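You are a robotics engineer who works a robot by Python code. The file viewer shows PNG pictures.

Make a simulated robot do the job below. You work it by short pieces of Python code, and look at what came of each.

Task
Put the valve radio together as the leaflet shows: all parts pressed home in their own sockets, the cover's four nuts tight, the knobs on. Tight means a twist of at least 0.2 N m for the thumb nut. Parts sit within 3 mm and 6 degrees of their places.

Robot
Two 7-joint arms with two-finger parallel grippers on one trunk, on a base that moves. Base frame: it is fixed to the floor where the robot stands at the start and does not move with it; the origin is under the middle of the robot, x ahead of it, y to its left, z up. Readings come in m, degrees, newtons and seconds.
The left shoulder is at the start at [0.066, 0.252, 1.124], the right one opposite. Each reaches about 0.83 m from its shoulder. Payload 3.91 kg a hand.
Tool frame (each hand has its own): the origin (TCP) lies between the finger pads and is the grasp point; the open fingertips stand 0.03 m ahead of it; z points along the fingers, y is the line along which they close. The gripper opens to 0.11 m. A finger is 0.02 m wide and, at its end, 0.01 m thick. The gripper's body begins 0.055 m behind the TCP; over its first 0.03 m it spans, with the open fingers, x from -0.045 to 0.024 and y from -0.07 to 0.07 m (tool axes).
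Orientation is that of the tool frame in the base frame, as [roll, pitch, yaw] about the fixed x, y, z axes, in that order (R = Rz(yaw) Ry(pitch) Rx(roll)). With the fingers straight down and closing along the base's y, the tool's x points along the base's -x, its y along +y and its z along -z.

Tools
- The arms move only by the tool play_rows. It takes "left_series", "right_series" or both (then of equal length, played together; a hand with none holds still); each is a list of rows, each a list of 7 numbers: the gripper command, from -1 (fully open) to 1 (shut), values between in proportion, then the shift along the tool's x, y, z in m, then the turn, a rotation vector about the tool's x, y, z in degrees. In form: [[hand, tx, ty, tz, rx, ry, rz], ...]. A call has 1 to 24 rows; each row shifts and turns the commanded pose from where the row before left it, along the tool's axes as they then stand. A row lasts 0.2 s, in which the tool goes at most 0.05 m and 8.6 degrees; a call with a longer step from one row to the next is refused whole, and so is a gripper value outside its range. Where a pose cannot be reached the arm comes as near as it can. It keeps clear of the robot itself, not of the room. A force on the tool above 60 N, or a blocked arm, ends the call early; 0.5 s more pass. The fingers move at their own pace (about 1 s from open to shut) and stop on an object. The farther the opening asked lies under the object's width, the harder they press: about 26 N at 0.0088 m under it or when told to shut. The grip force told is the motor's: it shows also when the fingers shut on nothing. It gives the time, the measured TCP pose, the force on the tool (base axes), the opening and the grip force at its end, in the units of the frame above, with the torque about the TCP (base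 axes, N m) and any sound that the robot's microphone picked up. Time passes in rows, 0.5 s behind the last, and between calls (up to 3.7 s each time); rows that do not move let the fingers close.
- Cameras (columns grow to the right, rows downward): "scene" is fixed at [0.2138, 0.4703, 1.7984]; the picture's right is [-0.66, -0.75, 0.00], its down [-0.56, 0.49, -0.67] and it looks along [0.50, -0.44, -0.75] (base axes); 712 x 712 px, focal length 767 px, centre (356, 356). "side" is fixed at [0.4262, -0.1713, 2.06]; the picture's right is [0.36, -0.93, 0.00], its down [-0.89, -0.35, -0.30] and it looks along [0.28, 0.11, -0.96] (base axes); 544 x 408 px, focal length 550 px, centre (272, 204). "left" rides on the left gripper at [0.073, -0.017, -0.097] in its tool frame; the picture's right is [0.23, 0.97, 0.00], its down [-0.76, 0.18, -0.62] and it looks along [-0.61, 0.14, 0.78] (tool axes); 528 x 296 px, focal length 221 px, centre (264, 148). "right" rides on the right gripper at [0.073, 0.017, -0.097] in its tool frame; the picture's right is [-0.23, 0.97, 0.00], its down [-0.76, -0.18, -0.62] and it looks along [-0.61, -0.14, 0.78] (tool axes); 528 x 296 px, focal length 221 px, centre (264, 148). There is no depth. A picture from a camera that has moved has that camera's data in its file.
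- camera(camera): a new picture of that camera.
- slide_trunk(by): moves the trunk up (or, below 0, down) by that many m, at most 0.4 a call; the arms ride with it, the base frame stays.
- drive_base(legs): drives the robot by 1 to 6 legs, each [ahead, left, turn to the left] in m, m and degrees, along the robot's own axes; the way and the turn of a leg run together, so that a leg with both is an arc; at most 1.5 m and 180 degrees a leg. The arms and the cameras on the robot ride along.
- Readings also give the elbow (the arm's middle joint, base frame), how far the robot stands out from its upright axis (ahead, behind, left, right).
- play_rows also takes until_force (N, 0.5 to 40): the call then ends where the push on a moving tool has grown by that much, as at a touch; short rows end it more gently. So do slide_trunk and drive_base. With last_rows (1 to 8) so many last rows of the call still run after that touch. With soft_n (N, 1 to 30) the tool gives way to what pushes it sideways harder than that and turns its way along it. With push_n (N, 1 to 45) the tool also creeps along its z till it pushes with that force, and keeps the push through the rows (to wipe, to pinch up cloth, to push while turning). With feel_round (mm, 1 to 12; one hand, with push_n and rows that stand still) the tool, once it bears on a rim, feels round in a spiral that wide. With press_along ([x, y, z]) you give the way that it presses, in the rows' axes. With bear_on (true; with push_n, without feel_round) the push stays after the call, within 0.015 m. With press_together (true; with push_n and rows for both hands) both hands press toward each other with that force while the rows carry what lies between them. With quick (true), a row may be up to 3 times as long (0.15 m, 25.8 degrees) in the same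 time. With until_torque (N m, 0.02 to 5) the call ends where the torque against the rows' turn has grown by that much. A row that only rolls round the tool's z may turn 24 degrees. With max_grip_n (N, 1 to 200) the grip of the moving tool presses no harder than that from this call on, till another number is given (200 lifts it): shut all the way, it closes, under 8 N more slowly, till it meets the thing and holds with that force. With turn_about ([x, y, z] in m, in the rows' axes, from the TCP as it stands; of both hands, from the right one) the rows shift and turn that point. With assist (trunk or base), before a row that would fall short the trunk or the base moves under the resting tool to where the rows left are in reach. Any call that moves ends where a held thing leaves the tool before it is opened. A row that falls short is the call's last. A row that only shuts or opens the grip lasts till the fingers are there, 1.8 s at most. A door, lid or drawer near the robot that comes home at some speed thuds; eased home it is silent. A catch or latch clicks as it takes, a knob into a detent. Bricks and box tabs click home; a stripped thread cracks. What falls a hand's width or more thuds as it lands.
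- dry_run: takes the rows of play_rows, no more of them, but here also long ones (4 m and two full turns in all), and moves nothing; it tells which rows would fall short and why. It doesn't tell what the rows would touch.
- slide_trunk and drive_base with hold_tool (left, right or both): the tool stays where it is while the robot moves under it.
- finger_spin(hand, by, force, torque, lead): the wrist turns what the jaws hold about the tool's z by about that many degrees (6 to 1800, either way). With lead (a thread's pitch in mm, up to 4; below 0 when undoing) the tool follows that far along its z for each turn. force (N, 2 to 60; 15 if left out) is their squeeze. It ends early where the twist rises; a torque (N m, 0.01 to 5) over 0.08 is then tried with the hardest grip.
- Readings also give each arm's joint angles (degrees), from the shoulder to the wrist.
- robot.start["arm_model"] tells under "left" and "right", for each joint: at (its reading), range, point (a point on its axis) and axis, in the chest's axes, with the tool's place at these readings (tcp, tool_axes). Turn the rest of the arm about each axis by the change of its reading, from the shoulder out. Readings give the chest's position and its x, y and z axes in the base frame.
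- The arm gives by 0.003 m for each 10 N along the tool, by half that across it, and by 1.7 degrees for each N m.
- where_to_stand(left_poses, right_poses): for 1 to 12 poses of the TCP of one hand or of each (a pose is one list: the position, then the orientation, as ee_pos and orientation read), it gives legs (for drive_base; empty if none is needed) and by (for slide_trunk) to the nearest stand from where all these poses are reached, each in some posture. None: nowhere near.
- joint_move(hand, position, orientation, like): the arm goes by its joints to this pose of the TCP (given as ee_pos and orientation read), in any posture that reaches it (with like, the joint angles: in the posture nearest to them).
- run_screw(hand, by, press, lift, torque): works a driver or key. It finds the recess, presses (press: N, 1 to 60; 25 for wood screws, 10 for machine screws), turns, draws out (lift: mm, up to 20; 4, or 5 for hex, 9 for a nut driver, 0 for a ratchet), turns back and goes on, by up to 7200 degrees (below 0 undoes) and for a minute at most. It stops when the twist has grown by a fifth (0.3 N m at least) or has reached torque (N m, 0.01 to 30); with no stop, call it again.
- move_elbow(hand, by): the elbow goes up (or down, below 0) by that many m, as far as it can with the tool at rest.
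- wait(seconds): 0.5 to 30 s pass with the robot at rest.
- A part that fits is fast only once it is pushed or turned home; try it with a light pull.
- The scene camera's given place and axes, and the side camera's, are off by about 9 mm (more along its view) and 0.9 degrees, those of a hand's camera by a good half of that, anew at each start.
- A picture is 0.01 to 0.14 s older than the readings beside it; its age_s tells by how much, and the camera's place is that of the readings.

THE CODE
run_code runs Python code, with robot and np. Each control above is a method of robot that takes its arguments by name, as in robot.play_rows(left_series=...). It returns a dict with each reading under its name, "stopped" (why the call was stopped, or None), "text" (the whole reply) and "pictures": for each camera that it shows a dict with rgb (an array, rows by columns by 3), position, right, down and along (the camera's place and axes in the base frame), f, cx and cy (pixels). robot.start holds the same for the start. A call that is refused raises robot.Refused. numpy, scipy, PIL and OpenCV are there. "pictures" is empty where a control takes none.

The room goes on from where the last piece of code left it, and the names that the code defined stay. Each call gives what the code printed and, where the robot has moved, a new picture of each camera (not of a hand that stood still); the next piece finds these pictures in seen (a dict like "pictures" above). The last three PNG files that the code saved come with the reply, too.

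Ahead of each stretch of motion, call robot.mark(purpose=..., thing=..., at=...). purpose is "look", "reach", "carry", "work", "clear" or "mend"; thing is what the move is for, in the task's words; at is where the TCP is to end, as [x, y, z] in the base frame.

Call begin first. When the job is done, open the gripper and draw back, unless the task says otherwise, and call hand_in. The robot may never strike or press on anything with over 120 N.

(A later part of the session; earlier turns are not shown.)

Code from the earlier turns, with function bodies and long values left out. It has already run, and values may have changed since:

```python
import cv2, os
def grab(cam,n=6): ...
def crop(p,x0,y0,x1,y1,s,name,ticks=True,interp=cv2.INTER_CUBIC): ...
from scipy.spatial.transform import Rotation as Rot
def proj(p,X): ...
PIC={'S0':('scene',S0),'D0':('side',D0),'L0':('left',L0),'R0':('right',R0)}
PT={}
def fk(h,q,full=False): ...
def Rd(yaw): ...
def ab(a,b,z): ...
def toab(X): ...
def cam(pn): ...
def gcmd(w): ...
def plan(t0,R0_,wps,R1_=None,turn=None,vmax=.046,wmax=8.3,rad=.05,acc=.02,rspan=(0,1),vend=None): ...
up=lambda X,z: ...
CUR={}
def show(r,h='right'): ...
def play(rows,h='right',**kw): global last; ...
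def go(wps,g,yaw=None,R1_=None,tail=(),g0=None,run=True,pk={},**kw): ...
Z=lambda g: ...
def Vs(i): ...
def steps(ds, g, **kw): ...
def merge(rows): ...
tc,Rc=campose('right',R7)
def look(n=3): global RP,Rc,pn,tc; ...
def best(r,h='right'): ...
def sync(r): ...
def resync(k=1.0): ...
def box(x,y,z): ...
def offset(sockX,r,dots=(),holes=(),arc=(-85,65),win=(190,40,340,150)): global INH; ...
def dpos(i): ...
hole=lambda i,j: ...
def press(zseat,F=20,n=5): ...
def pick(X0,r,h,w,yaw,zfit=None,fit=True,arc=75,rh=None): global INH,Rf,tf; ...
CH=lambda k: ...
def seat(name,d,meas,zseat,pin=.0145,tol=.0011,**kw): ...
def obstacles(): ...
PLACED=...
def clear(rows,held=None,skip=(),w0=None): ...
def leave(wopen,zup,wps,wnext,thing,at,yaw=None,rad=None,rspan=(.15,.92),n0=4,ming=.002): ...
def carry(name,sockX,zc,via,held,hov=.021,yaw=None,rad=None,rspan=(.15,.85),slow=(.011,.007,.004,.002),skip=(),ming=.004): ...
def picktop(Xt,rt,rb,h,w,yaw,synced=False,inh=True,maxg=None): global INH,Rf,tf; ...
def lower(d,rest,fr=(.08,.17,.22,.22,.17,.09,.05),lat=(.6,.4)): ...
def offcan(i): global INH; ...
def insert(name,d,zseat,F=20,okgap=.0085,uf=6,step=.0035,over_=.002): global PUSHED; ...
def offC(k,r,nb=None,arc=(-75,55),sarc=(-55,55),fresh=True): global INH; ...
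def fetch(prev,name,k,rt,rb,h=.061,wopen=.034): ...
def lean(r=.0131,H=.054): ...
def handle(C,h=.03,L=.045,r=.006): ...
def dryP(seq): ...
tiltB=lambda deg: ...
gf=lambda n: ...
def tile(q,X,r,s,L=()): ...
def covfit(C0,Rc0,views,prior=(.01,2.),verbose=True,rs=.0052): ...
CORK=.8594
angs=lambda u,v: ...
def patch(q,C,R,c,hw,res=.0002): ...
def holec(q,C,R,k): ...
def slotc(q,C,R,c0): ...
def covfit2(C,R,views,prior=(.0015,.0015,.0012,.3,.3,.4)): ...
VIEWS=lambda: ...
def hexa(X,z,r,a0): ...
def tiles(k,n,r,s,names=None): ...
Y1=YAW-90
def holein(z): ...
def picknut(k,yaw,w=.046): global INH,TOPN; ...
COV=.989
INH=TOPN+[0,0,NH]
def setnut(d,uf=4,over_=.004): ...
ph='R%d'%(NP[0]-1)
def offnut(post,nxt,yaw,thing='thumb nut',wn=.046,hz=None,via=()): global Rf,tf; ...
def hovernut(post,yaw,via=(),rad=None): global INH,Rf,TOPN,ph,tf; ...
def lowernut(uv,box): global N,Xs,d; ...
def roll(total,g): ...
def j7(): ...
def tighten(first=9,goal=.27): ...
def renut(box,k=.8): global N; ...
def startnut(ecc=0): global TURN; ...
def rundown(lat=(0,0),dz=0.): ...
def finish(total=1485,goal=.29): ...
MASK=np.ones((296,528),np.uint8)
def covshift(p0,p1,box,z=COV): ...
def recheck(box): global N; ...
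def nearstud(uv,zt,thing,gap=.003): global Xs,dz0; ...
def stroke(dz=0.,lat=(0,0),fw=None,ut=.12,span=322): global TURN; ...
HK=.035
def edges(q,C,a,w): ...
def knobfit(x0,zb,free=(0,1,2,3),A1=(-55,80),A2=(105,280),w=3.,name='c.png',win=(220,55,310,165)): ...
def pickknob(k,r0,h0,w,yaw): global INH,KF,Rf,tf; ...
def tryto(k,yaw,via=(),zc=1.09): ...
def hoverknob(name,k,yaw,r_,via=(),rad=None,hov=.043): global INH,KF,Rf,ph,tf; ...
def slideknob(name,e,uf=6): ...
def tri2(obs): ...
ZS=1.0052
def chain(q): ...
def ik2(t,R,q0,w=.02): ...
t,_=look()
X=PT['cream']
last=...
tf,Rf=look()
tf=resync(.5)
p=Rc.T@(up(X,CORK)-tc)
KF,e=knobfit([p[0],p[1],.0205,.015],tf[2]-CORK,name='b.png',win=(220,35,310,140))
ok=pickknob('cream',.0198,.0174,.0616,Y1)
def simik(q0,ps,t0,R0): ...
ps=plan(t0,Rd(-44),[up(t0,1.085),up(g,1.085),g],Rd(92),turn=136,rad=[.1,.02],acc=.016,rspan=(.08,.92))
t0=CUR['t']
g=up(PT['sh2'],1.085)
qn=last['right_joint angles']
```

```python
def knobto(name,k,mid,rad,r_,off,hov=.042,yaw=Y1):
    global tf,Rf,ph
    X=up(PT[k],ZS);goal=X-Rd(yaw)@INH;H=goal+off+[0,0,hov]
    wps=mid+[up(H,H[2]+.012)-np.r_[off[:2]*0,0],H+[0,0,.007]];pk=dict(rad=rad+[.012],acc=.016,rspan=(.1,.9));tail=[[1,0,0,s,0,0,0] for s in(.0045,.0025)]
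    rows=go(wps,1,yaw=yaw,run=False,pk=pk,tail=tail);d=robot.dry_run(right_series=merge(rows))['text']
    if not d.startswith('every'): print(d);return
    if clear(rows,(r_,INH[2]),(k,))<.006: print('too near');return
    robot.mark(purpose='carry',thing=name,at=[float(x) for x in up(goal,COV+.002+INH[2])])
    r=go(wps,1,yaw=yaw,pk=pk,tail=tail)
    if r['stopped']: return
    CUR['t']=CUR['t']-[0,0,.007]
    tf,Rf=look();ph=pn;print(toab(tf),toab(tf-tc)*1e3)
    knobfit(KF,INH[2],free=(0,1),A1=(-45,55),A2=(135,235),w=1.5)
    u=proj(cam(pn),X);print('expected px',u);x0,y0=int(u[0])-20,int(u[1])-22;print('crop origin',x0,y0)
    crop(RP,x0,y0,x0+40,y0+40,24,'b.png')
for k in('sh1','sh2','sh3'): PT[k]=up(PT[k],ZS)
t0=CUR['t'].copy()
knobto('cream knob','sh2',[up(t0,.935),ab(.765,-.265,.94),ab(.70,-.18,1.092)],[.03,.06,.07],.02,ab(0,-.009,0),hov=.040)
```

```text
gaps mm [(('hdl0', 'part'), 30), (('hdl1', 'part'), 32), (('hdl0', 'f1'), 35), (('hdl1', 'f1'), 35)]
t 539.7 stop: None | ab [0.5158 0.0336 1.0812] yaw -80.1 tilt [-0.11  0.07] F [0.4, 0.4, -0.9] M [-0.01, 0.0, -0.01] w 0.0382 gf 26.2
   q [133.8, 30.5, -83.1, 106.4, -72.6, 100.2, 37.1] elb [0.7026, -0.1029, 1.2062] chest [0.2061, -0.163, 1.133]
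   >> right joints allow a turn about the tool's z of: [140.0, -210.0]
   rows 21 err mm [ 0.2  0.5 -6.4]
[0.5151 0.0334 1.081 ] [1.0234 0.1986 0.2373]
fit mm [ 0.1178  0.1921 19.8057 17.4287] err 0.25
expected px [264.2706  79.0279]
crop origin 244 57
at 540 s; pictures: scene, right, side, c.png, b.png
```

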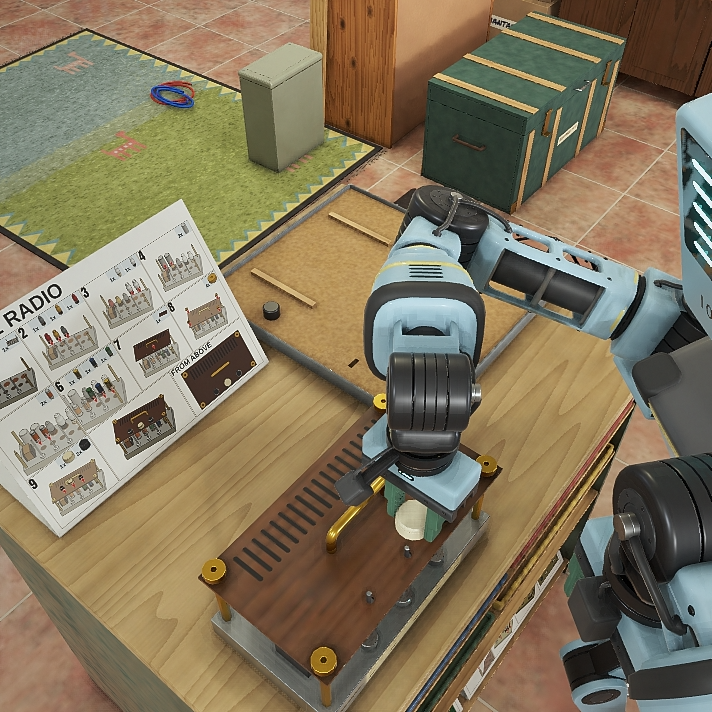

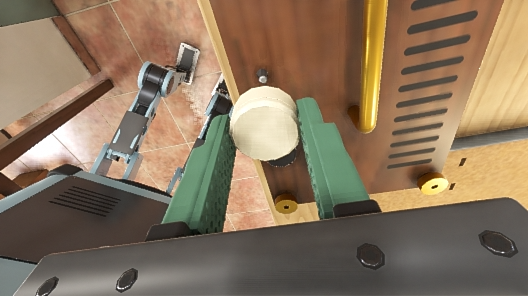

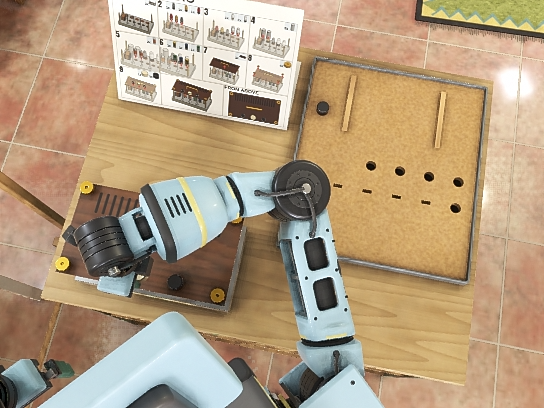

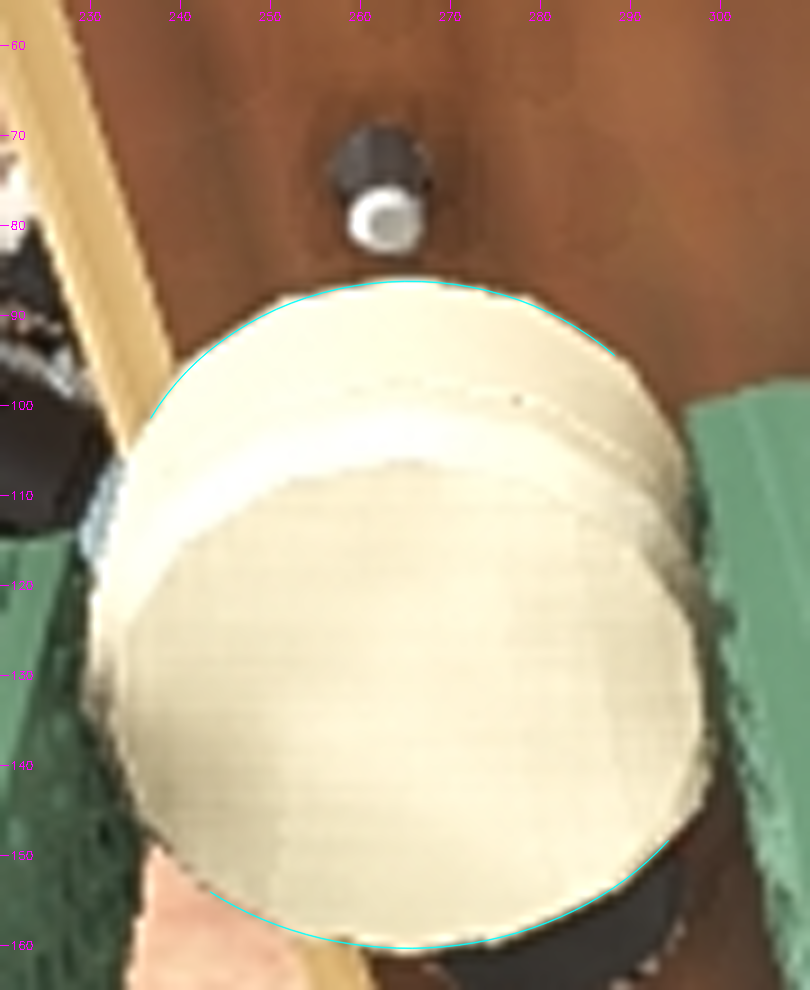

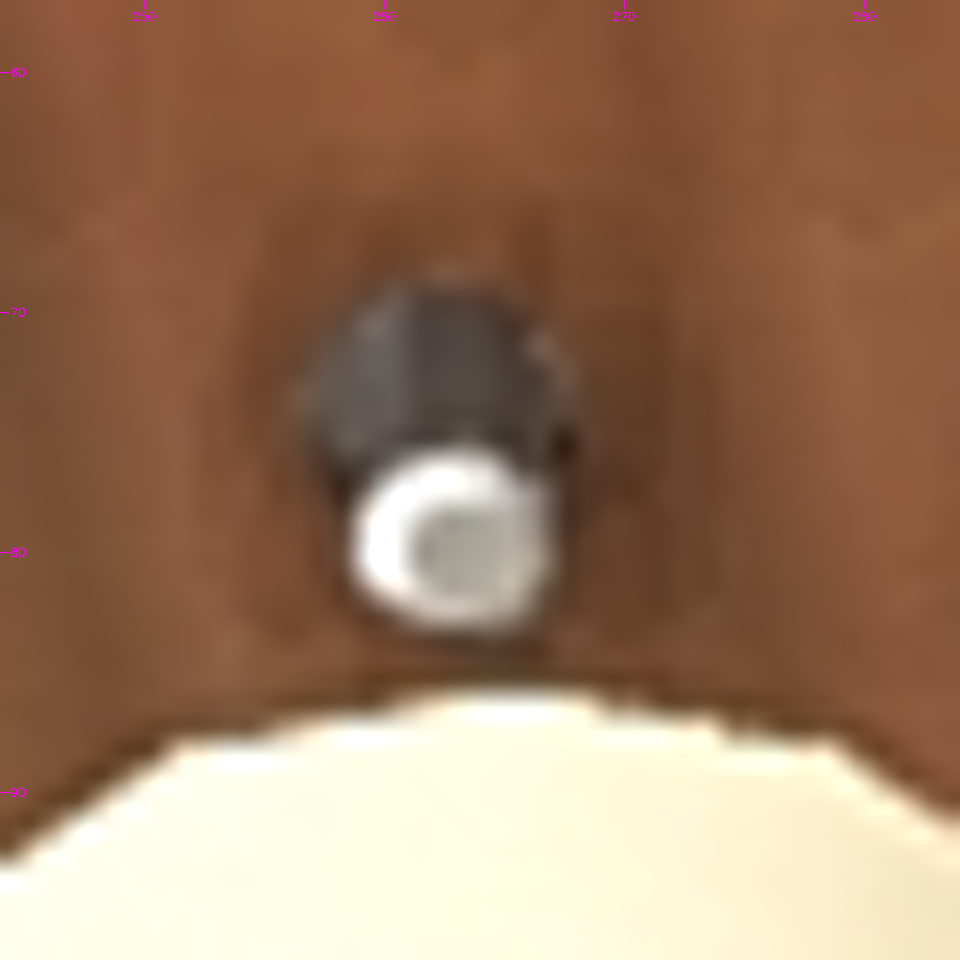

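```python
cv2.fillPoly(MASK,[np.array([(290,90),(320,94),(345,122),(384,199),(290,205)])],0)
r=nearstud([262.96,79.9],ZS,'cream knob');BOX=(.612,.672,-.05,.04);e=recheck(BOX)
```

```text
stud [0.5146 0.0415 1.005 ] offset mm [  0.2584   8.3284 -40.4454]
t 541.0 stop: None | ab [0.5165 0.0418 1.0437] yaw -80.1 tilt [-0.13  0.09] F [-0.5, -0.4, -0.7] M [-0.01, -0.01, -0.01] w 0.0382 gf 25.8
   q [130.1, 30.1, -85.2, 107.2, -76.9, 97.2, 37.2] elb [0.7015, -0.1014, 1.1891] chest [0.2061, -0.1631, 1.133]
   >> right joints allow a turn about the tool's z of: [140.0, -210.0]
shift [-1.5714 -1.1815 -0.2887] yaw 0.05 n 15150 rms 0.022 0.21
part-stud mm [0.0284 0.3725 3.1176]
at 541 s; pictures: scene, right, side
```

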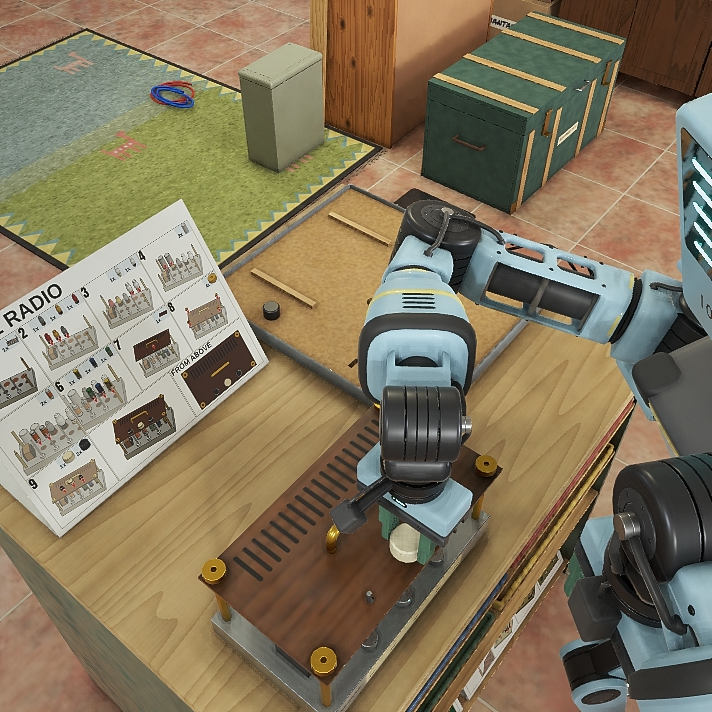

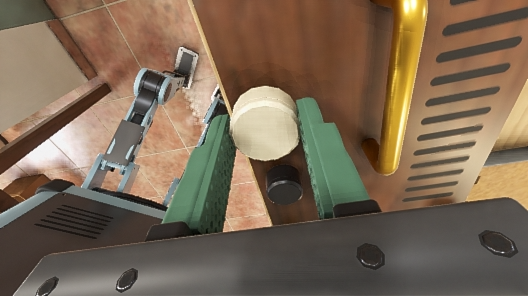

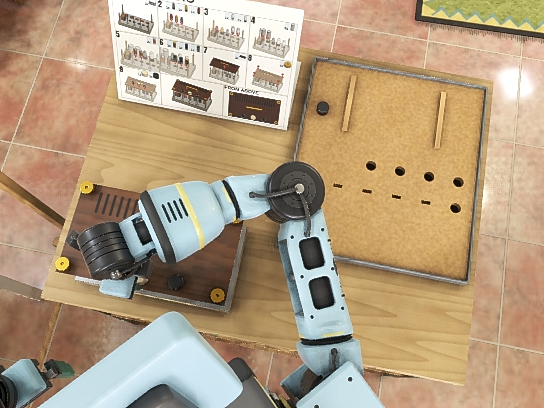

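```python
def slideknob(name,e,uf=7):
    robot.mark(purpose='work',thing=name,at=[float(x) for x in up(CUR['t']+e,COV+.002+INH[2])])
    ex=e*[.7,.7,0];D=e[2]-.014-.003+.003
    r=steps([ex*.6+[0,0,-.001],ex*.4+[0,0,-.002]]+[[0,0,D/5]]*5,1,until_force=uf)
    t,_=look();print('knob bottom over cover mm',(t[2]-INH[2]-COV)*1e3);knobfit(KF,INH[2],free=(0,1),A1=(-45,55),A2=(135,235),w=1.5);return r
r=slideknob('cream knob',e);e=recheck(BOX)
```

```text
t 543.2 stop: stopped in row 7 (right hand): the force on the tool changed by as much as was asked; the commanded pose now lies on the row's line, as far along as the tool got | ab [0.5161 0.0414 1.0266] yaw -80.1 tilt [0.02 0.06] F [-0.1, -0.9, 1.5] M [-0.01, 0.03, 0.02] w 0.0382 gf 26.0
   q [128.4, 30.5, -86.0, 108.2, -78.5, 95.9, 37.6] elb [0.7068, -0.1002, 1.1794] chest [0.2061, -0.1632, 1.133]
   >> right joints allow a turn about the tool's z of: [140.0, -210.0]
   >> heard: snap
   >> stopped in row 7 (right hand): the force on the tool changed by as much as was asked; the commanded pose now lies on the row's line, as far along as the tool got
knob bottom over cover mm 2.256934476830952
fit mm [ 0.0637  0.0708 19.8057 17.4287] err 0.2
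shift [-1.2242  0.432   0.2341] yaw -0.04 n 13882 rms 0.053 0.212
part-stud mm [ -0.1256  -0.2024 -13.4543]
at 543 s; pictures: scene, right, side, c.png
```

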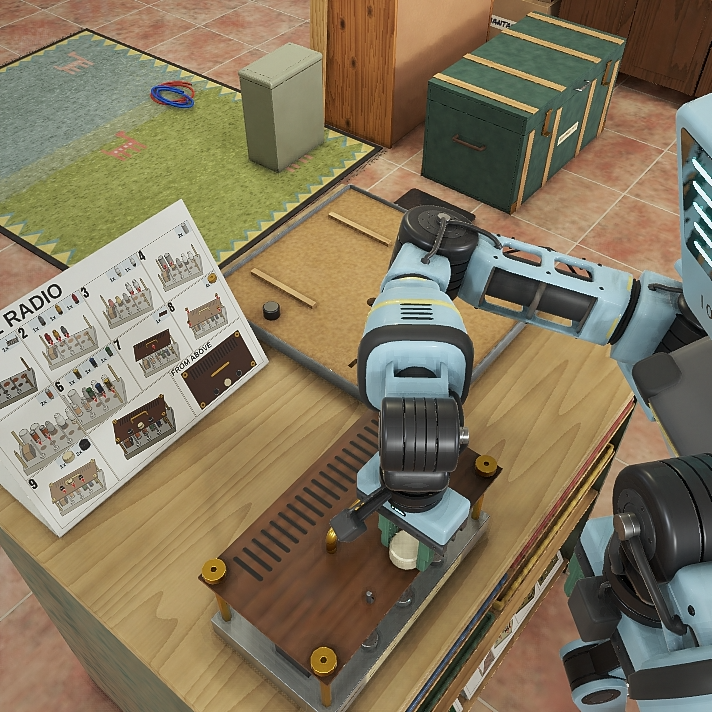

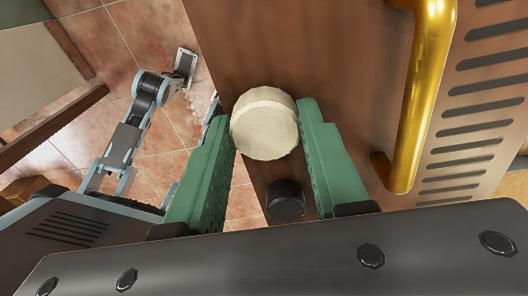

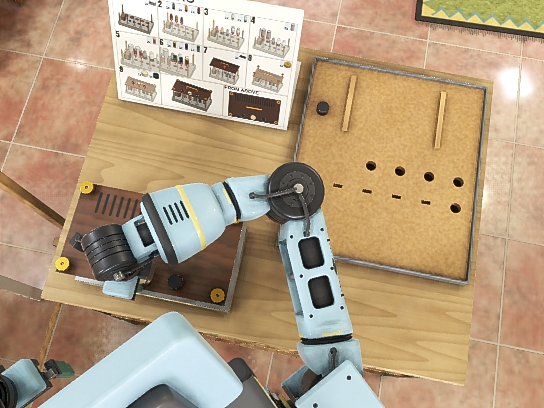

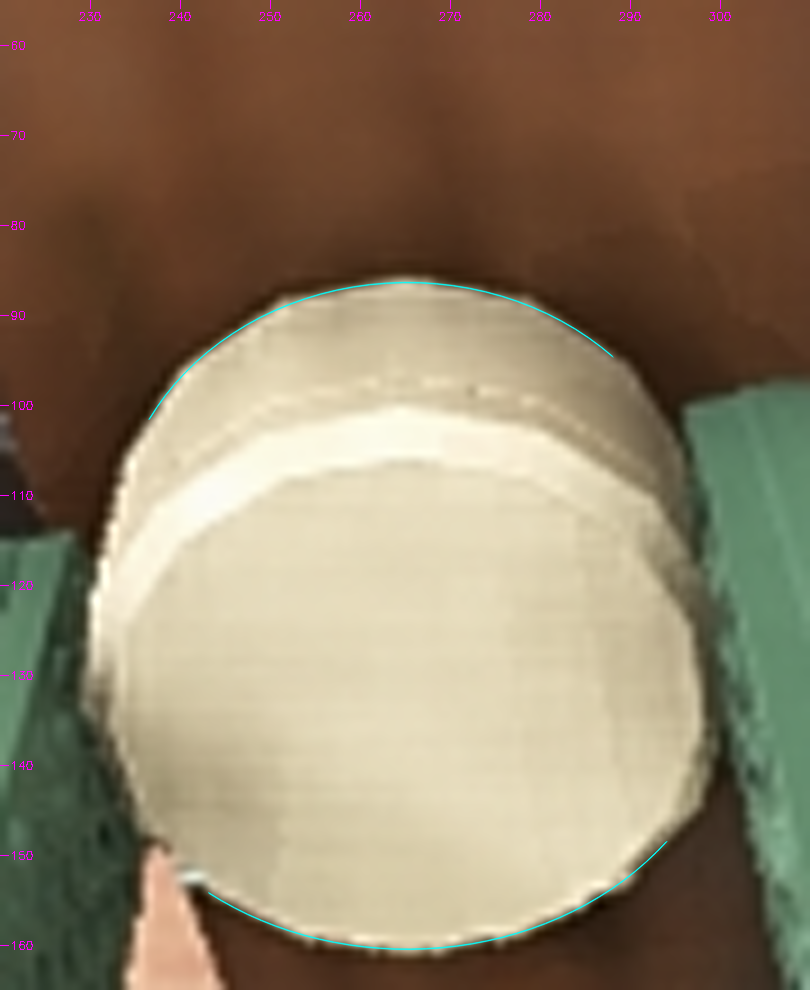

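```python
PIC['Sn']=('scene',grab('scene',2));PIC['Dn']=('side',grab('side',2))
TR=tri2([('Sn',(181,199.5)),('Dn',(303.7,10))]);BR=tri2([('Sn',(269,361)),('Dn',(288,130))]);print(toab(TR),toab(BR))
for X in(TR,BR): print(proj(cam('Sn'),X),proj(cam('Dn'),X))
# points on the leaflet (front sheet and a margin behind it)
LF=np.array([BR+(TR-BR)*s+ab(0,b,0)+ab(m,0,0)*s for s in np.linspace(0,1,60) for b in np.linspace(0,.2,21) for m in(0,.02)])
def leafgap(t,R,w=.05):
    p=(LF-t)@R;out={}
    for n,(bx,by,bz) in {'body':((-.045,.024),(-.07,.07),(-.2,-.055)),'cam':((.02,.105),(-.003,.04),(-.16,-.085)),'fing':((-.01,.01),(-w/2-.014,w/2+.014),(-.055,.03)),'wrist':((-.06,.06),(-.06,.06),(-.3,-.1))}.items():
        B=np.array([bx,by,bz]);out[n]=round(1e3*np.linalg.norm(np.maximum(np.maximum(B[:,0]-p,p-B[:,1]),0),axis=1).min())
    return out
for yaw in(-80,-60,-45,-35,-20,10,-125,-170,-200,-230,-260): print(yaw,leafgap(up(PT['blackB'],CORK+HK),Rd(yaw)))
```

```text
[ 1.0951 -0.1655  1.1027] [ 0.9467 -0.17    0.8415]
[180.4748 199.1462] [303.7815  10.4634]
[269.0813 361.0459] [287.9918 129.9358]
-80 {'body': 51, 'cam': 0, 'fing': 64, 'wrist': 15}
-60 {'body': 29, 'cam': 3, 'fing': 56, 'wrist': 0}
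-45 {'body': 16, 'cam': 17, 'fing': 46, 'wrist': 5}
-35 {'body': 9, 'cam': 25, 'fing': 41, 'wrist': 12}
-20 {'body': 2, 'cam': 33, 'fing': 36, 'wrist': 18}
10 {'body': 5, 'cam': 49, 'fing': 35, 'wrist': 15}
-125 {'body': 28, 'cam': 0, 'fing': 39, 'wrist': 12}
-170 {'body': 5, 'cam': 72, 'fing': 35, 'wrist': 15}
-200 {'body': 0, 'cam': 83, 'fing': 36, 'wrist': 18}
-230 {'body': 1, 'cam': 91, 'fing': 49, 'wrist': 2}
-260 {'body': 30, 'cam': 96, 'fing': 64, 'wrist': 15}
at 543 s; pictures: none, as the robot has not moved
```

```python
PLACED['k2']=(PT['sh2'],.02,1.011)
def leafrows(rows):
    t,R=CUR['t'].copy(),CUR['R'].copy();m={}
    for r in rows:
        t=t+R@np.array(r[1:4]);R=R@Rot.from_rotvec(np.radians(r[4:])).as_matrix()
        for k,v in leafgap(t,R).items(): m[k]=min(m.get(k,999),v)
    return m
tf=resync(.5);X=PT['blackB'];YK=-46
wps=[ab(.80,-.20,1.07),up(X,.975)+ab(-.03,-.015,0),up(X,CORK+HK+.04)];rad=[.025,.1,.03]
rows=go([up(CUR['t'],1.075)]+wps,0,yaw=YK,run=False,pk=dict(rad=rad,acc=.018,rspan=(.15,.8)));m=leafrows(rows);print(m)
if min(m['body'],m['cam'])>=14:
    r=leave(.05,1.075,wps,.046,('cream knob','black knob'),up(X,CORK+HK),yaw=YK,rad=rad,rspan=(.15,.8),ming=.002)
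    if r is not None:
        tf=resync(.5);print(leafgap(tf,CUR['R']))
        p=Rc.T@(up(X,CORK)-tc);KF,e=knobfit([p[0],p[1],.0147,.0174],tf[2]-CORK,name='b.png',win=(220,45,310,150))
        D=grab('side',3);crop(D,255,55,365,145,9,'a.png')
```

```text
{'body': 17, 'cam': 33, 'fing': 45, 'wrist': 22}
   gaps mm [(('k2', 'f-1'), 5), (('k2', 'f1'), 5), (('hdl0', 'f1'), 17), (('hdl1', 'f1'), 17)]
t 543.7 stop: None | ab [0.5159 0.0413 1.0265] yaw -80.1 tilt [0.01 0.05] F [0.8, -1.1, 0.5] M [-0.04, -0.01, 0.0] w 0.0503 gf 0.0
   q [128.4, 30.5, -86.0, 108.3, -78.5, 95.9, 37.6] elb [0.7068, -0.1002, 1.1794] chest [0.2061, -0.1631, 1.133]
   >> right joints allow a turn about the tool's z of: [140.0, -210.0]
t 547.5 stop: None | ab [ 1.0059 -0.2453  0.9346] yaw -46.3 tilt [-0.24 -0.  ] F [0.5, -0.3, 0.2] M [0.03, 0.02, 0.0] w 0.046 gf 0.1
   q [115.2, 51.5, -82.4, 24.9, -95.8, 90.9, -101.7] elb [0.7577, -0.2069, 1.1221] chest [0.205, -0.1647, 1.1364]
   >> right joints allow a turn about the tool's z of: [270.0, -70.0]
   rows 16 err mm [-0.2 -2.4  0.2]
{'body': 19, 'cam': 35, 'fing': 48, 'wrist': 23}
fit mm [ 0.6513  2.4329 14.7122 17.1214] err 0.11
at 547 s; pictures: scene, right, side, b.png, a.png
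```

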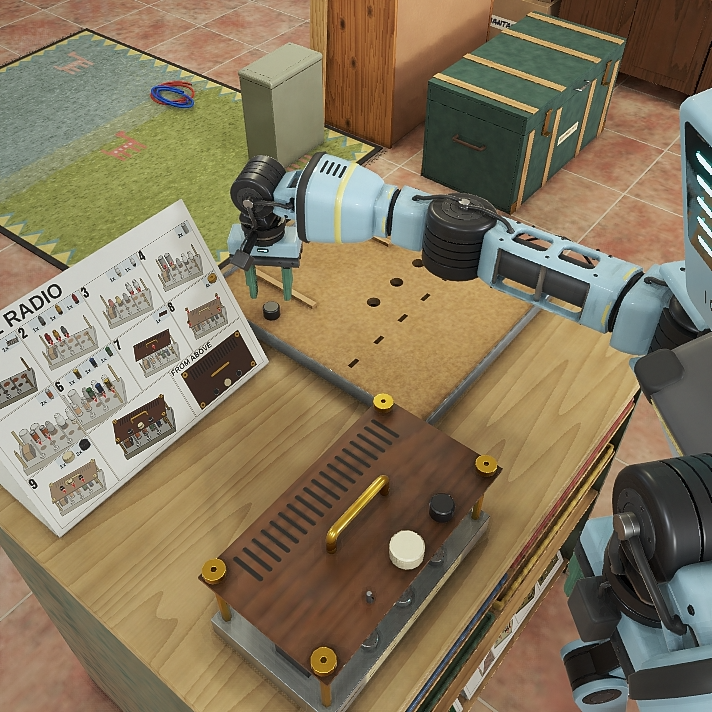

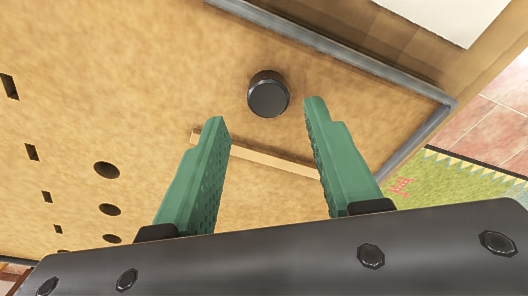

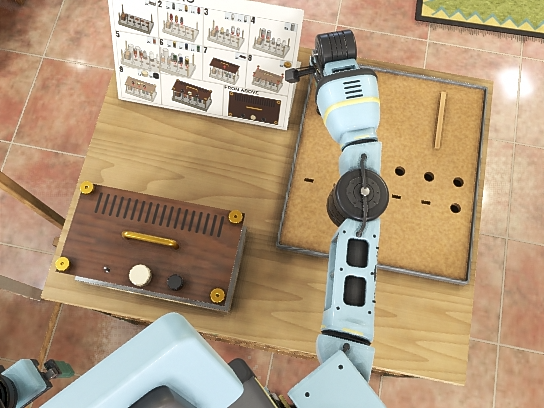

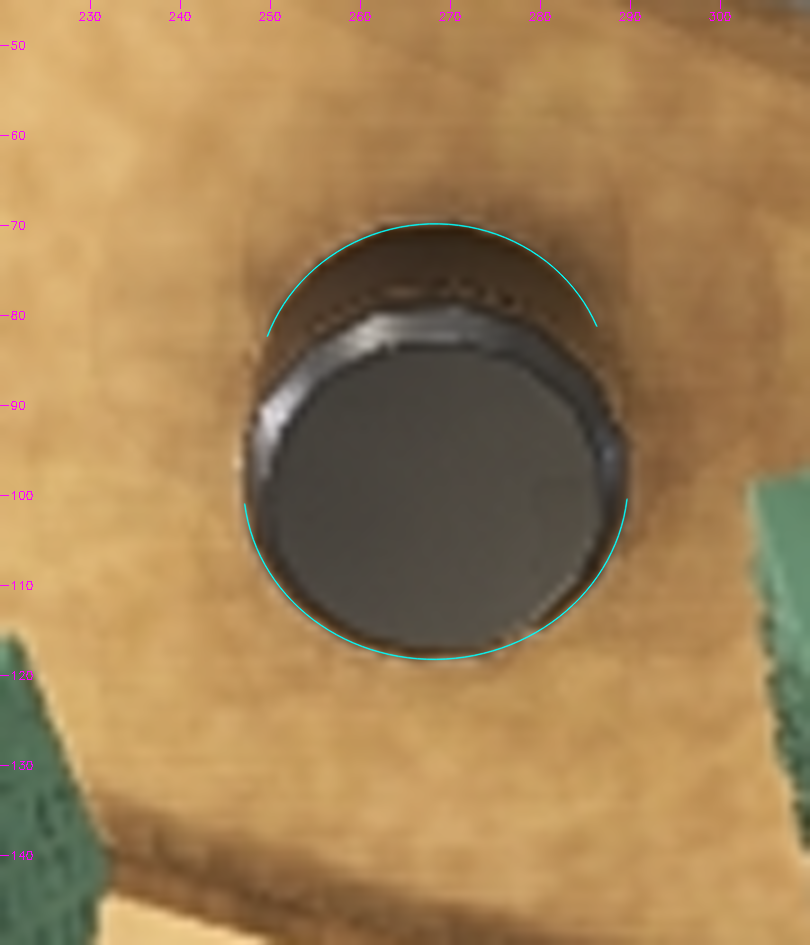

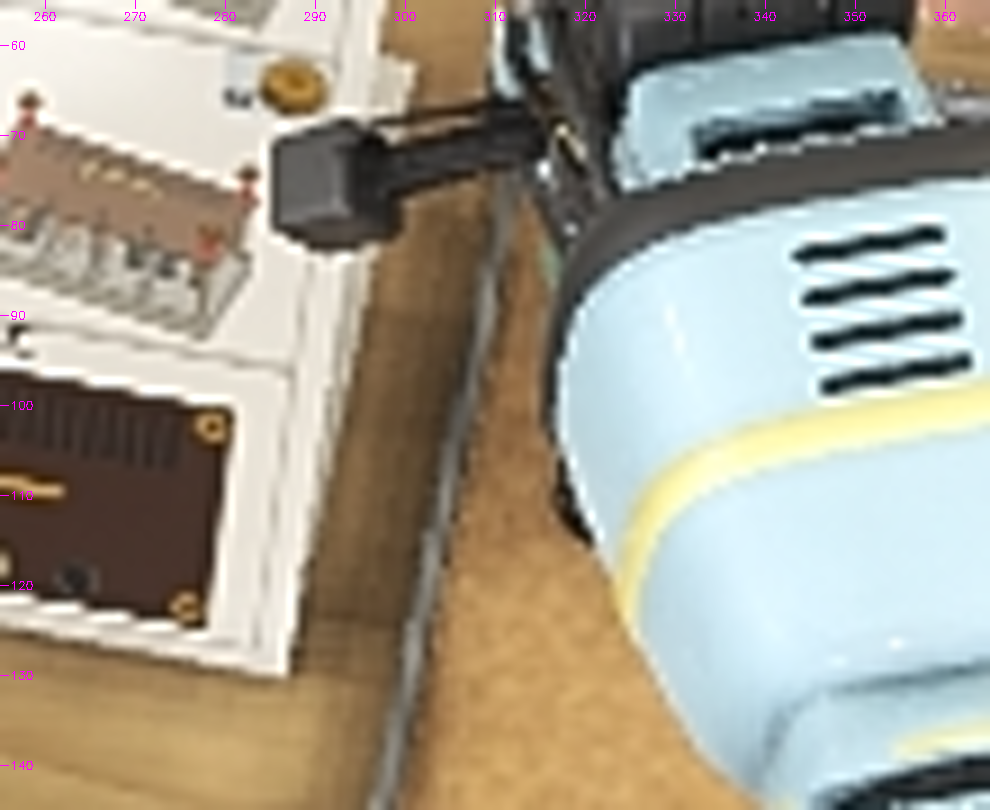

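```python
if pickknob('blackB',.0147,.0173,.046,YK):
    t0=CUR['t'].copy();mid=[up(t0,.95),up(t0,1.02)+ab(-.07,-.005,0),ab(.80,-.13,1.092)];rad=[.03,.04,.08]
    H=up(PT['sh1'],1.09)
    rows=go(mid+[H],1,yaw=Y1,run=False,pk=dict(rad=rad,acc=.016,rspan=(.1,.9)));m=leafrows(rows);print(m)
    if min(m['body'],m['cam'])>=14: knobto('black knob','sh1',mid,rad,.0148,ab(0,-.002,0),hov=.040)
```

```text
fit mm [ 0.6513  2.4329 14.7122 17.1214] err 0.11
knob at [ 1.0084 -0.2447  0.8594] dev [ 2.275  -1.813   0.0065]
t 549.2 stop: None | ab [ 1.0087 -0.2424  0.8949] yaw -45.8 tilt [-0.21  0.  ] F [-0.5, 0.3, -0.3] M [-0.03, 0.0, -0.02] w 0.0288 gf 26.2
   q [111.2, 47.6, -81.7, 17.3, -94.6, 86.7, -105.9] elb [0.7501, -0.1867, 1.1013] chest [0.205, -0.1644, 1.1364]
   >> right joints allow a turn about the tool's z of: [20.0, 0.0]
   rows 4 err mm [0.3 2.3 0.5]
fit mm [ 0.0806  0.0341 14.7122 17.1214] err 0.17
in hand [ 0.0806  0.0341 35.2628]
{'body': 18, 'cam': 23, 'fing': 47, 'wrist': 11}
   gaps mm [(('hdl2', 'part'), 30), (('hdl3', 'part'), 30), (('hdl4', 'part'), 30), (('hdl5', 'part'), 30)]
t 553.8 stop: None | ab [0.5149 0.1118 1.0806] yaw -79.8 tilt [0.21 0.07] F [-0.3, -0.1, -0.4] M [0.03, 0.01, 0.03] w 0.0288 gf 25.7
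   q [133.4, 19.0, -86.9, 88.2, -75.0, 98.4, 29.4] elb [0.659, -0.0548, 1.2208] chest [0.205, -0.1643, 1.1366]
   >> right joints allow a turn about the tool's z of: [160.0, -200.0]
   rows 20 err mm [-0.7  2.3 -6.9]
[0.5152 0.112  1.0802] [-0.5174 -0.2527  0.4945]
fit mm [ 0.2108  0.168  14.7122 17.1214] err 0.18
expected px [265.5456  92.1405]
crop origin 245 70
at 554 s; pictures: scene, right, side, c.png, b.png
```

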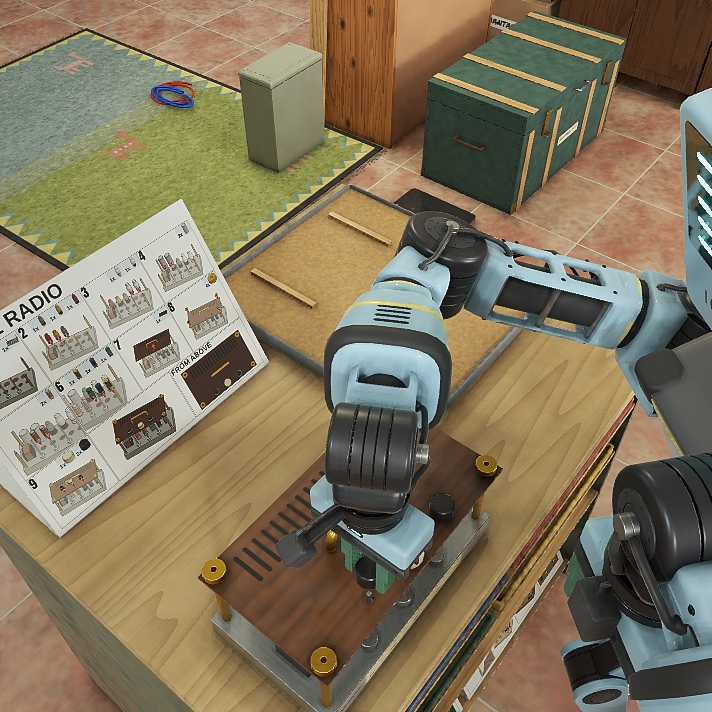

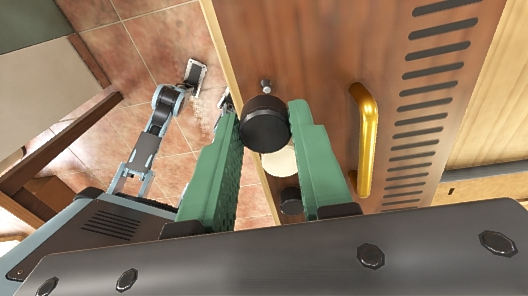

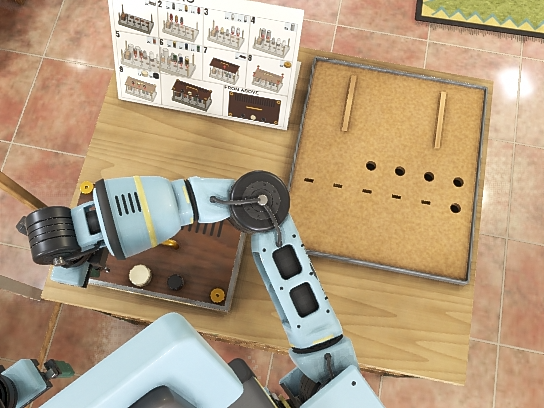

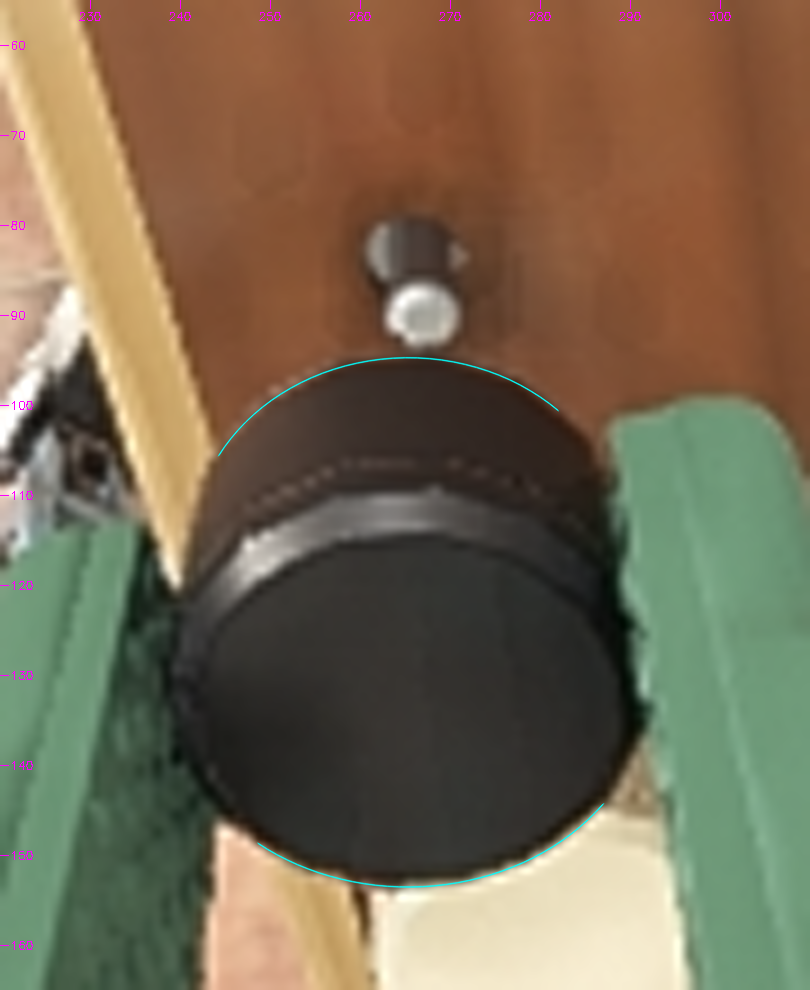

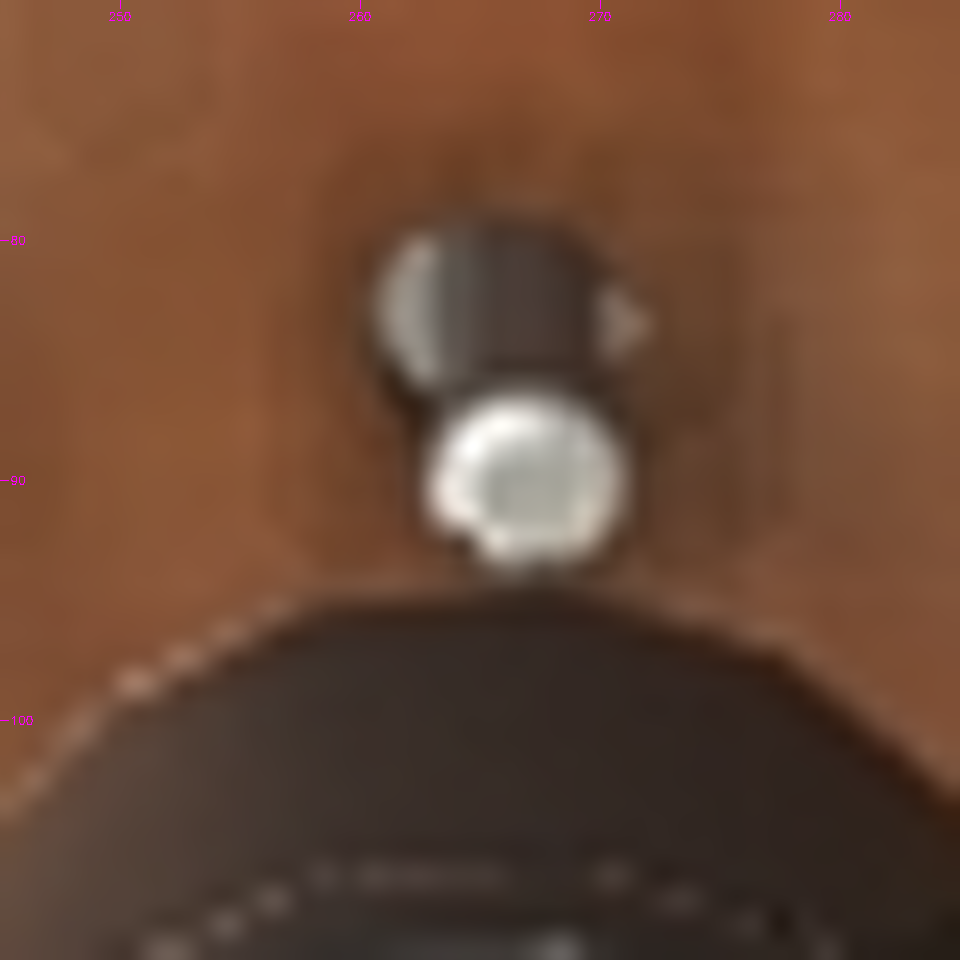

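```python
r=nearstud([266.9,90.25],ZS,'black knob');BOX=(.612,.672,.02,.12);e=recheck(BOX)
if np.linalg.norm(e[:2])<.0013:
    r=slideknob('black knob',e);e=recheck(BOX)
```

```text
stud [0.5169 0.1126 1.0047] offset mm [  1.2176   0.2239 -39.7737]
t 554.9 stop: None | ab [0.5163 0.1114 1.0438] yaw -79.8 tilt [0.22 0.11] F [-0.1, 0.2, -0.6] M [-0.01, 0.0, 0.0] w 0.0288 gf 26.1
   q [132.6, 20.0, -90.2, 90.8, -76.1, 94.3, 29.9] elb [0.6649, -0.0557, 1.2042] chest [0.2055, -0.1622, 1.1317]
   >> right joints allow a turn about the tool's z of: [170.0, -200.0]
shift [ 1.5687 -0.1192 -0.6397] yaw -0.09 n 16572 rms 0.024 0.213
part-stud mm [ 0.2934 -0.8893  2.9192]
t 556.7 stop: None | ab [0.5165 0.1118 1.0266] yaw -79.8 tilt [0.02 0.19] F [0.1, 0.9, 4.5] M [0.01, 0.01, -0.02] w 0.0288 gf 26.1
   q [131.1, 20.2, -91.1, 91.8, -77.8, 92.9, 30.5] elb [0.6662, -0.0523, 1.1935] chest [0.205, -0.1626, 1.1318]
   >> right joints allow a turn about the tool's z of: [170.0, -200.0]
   >> heard: snap
knob bottom over cover mm 1.7040920750823751
fit mm [ 0.29   -0.0562 14.7122 17.1214] err 0.22
shift [1.5366 0.0933 0.821 ] yaw 0.0 n 14812 rms 0.037 0.214
part-stud mm [ -0.0279  -0.7708 -14.1788]
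at 557 s; pictures: scene, right, side, c.png
```

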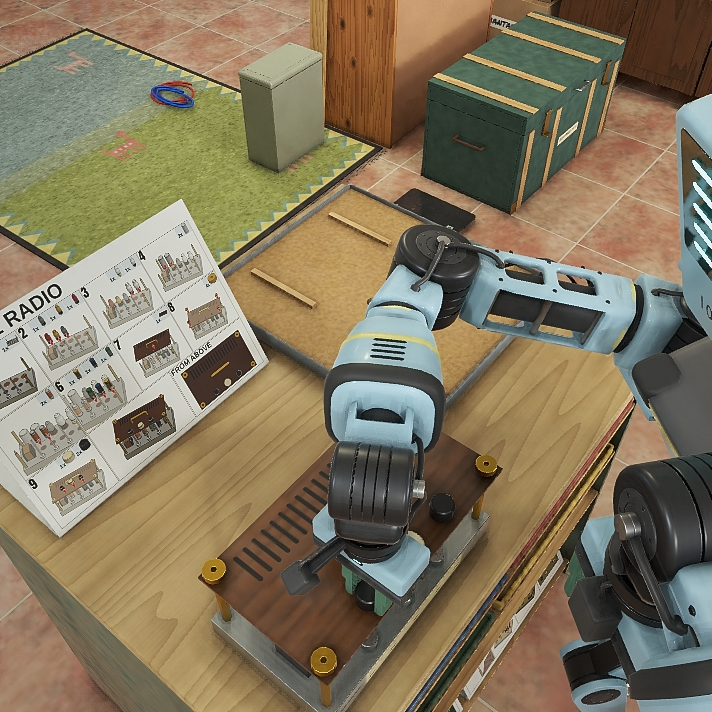

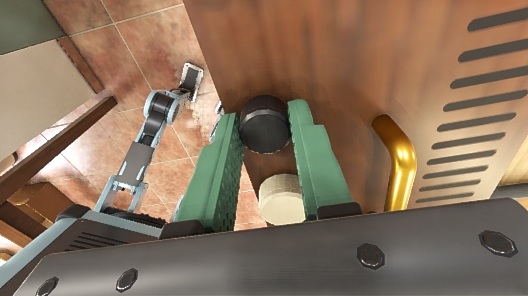

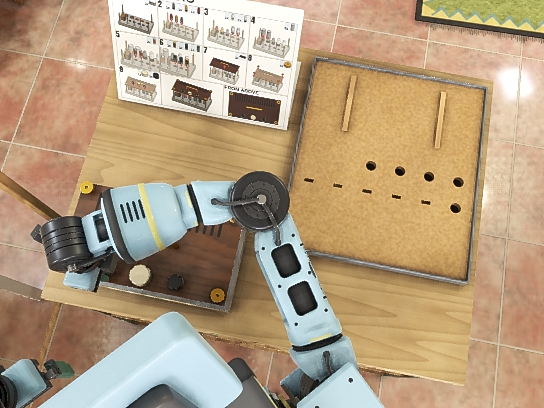

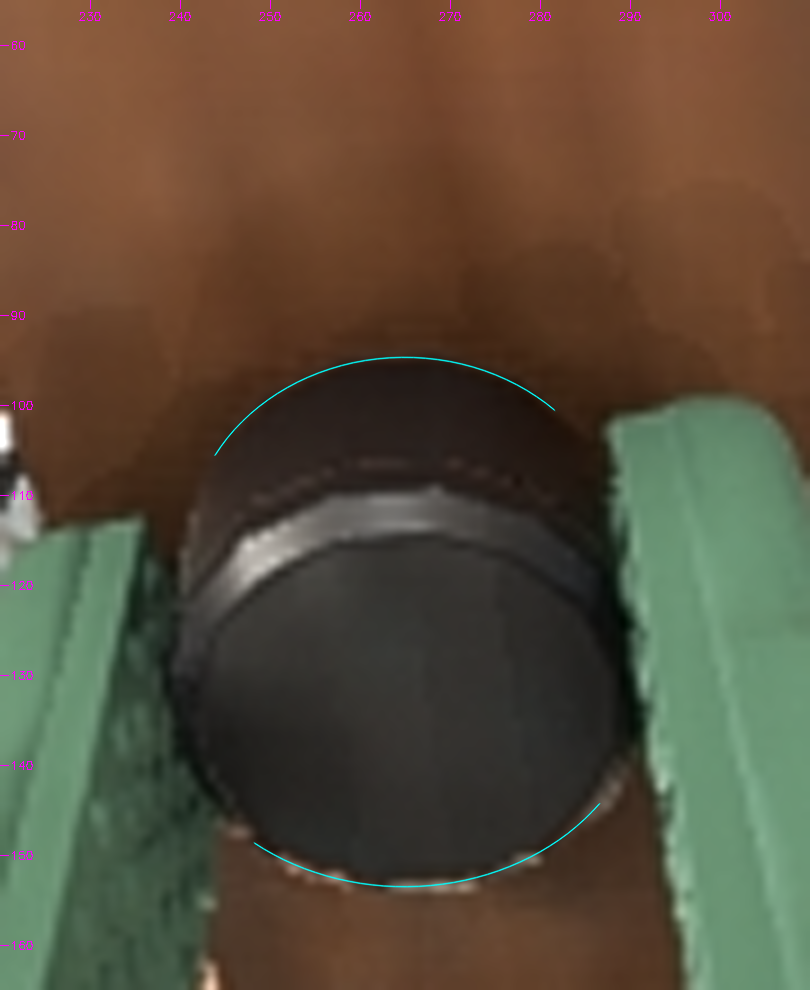

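```python
PLACED['k1']=(PT['sh1'],.0148,1.011)
t0=CUR['t'].copy();E=ab(.76,-.26,1.085)
gf=lambda n:np.r_[[gcmd(.042)]*4,np.linspace(gcmd(.042),-1,5),[-1]*n][:n]
wps=[up(t0,1.088),ab(.66,-.05,1.09),E];pk=dict(rad=[.025,.1],acc=.018)
rows=go(wps,gf,run=False,pk=pk);d=robot.dry_run(right_series=merge(rows))['text'];print(d)
if d.startswith('every') and clear(rows)>.002:
    robot.mark(purpose='clear',thing='black knob',at=[float(x) for x in E])
    play([Z(gcmd(.042))]);r=go(wps,gf,pk=pk)
S=grab('scene',4);D=grab('side',4);PIC['Sn']=('scene',S);PIC['Dn']=('side',D)
crop(S,180,380,520,712,4,'a.png',False);crop(D,35,165,265,330,7,'b.png',False)
```

```text
every row is in reach
   gaps mm [(('k1', 'f-1'), 5), (('k1', 'f1'), 7), (('k1', 'F-1'), 14), (('k1', 'F1'), 15)]
t 557.6 stop: None | ab [0.5165 0.1116 1.0268] yaw -79.8 tilt [0.04 0.12] F [-0.6, 0.1, 0.0] M [0.0, 0.02, -0.01] w 0.0428 gf 0.1
   q [131.1, 20.1, -91.1, 91.7, -77.8, 92.9, 30.4] elb [0.6662, -0.0523, 1.1935] chest [0.2056, -0.1622, 1.1317]
   >> right joints allow a turn about the tool's z of: [170.0, -200.0]
t 560.7 stop: None | ab [ 0.7587 -0.2574  1.0859] yaw -80.1 tilt [-0.18  0.09] F [-0.1, 0.1, -0.1] M [0.0, -0.02, -0.02] w 0.11 gf 0.1
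   q [134.9, 84.5, -80.7, 108.8, -79.5, 114.0, -14.5] elb [0.739, -0.3992, 1.1472] chest [0.2044, -0.1633, 1.1323]
   >> right joints allow a turn about the tool's z of: [180.0, -150.0]
   rows 13 err mm [-1.3  2.6  0.9]
at 561 s; pictures: scene, right, side, a.png, b.png
```

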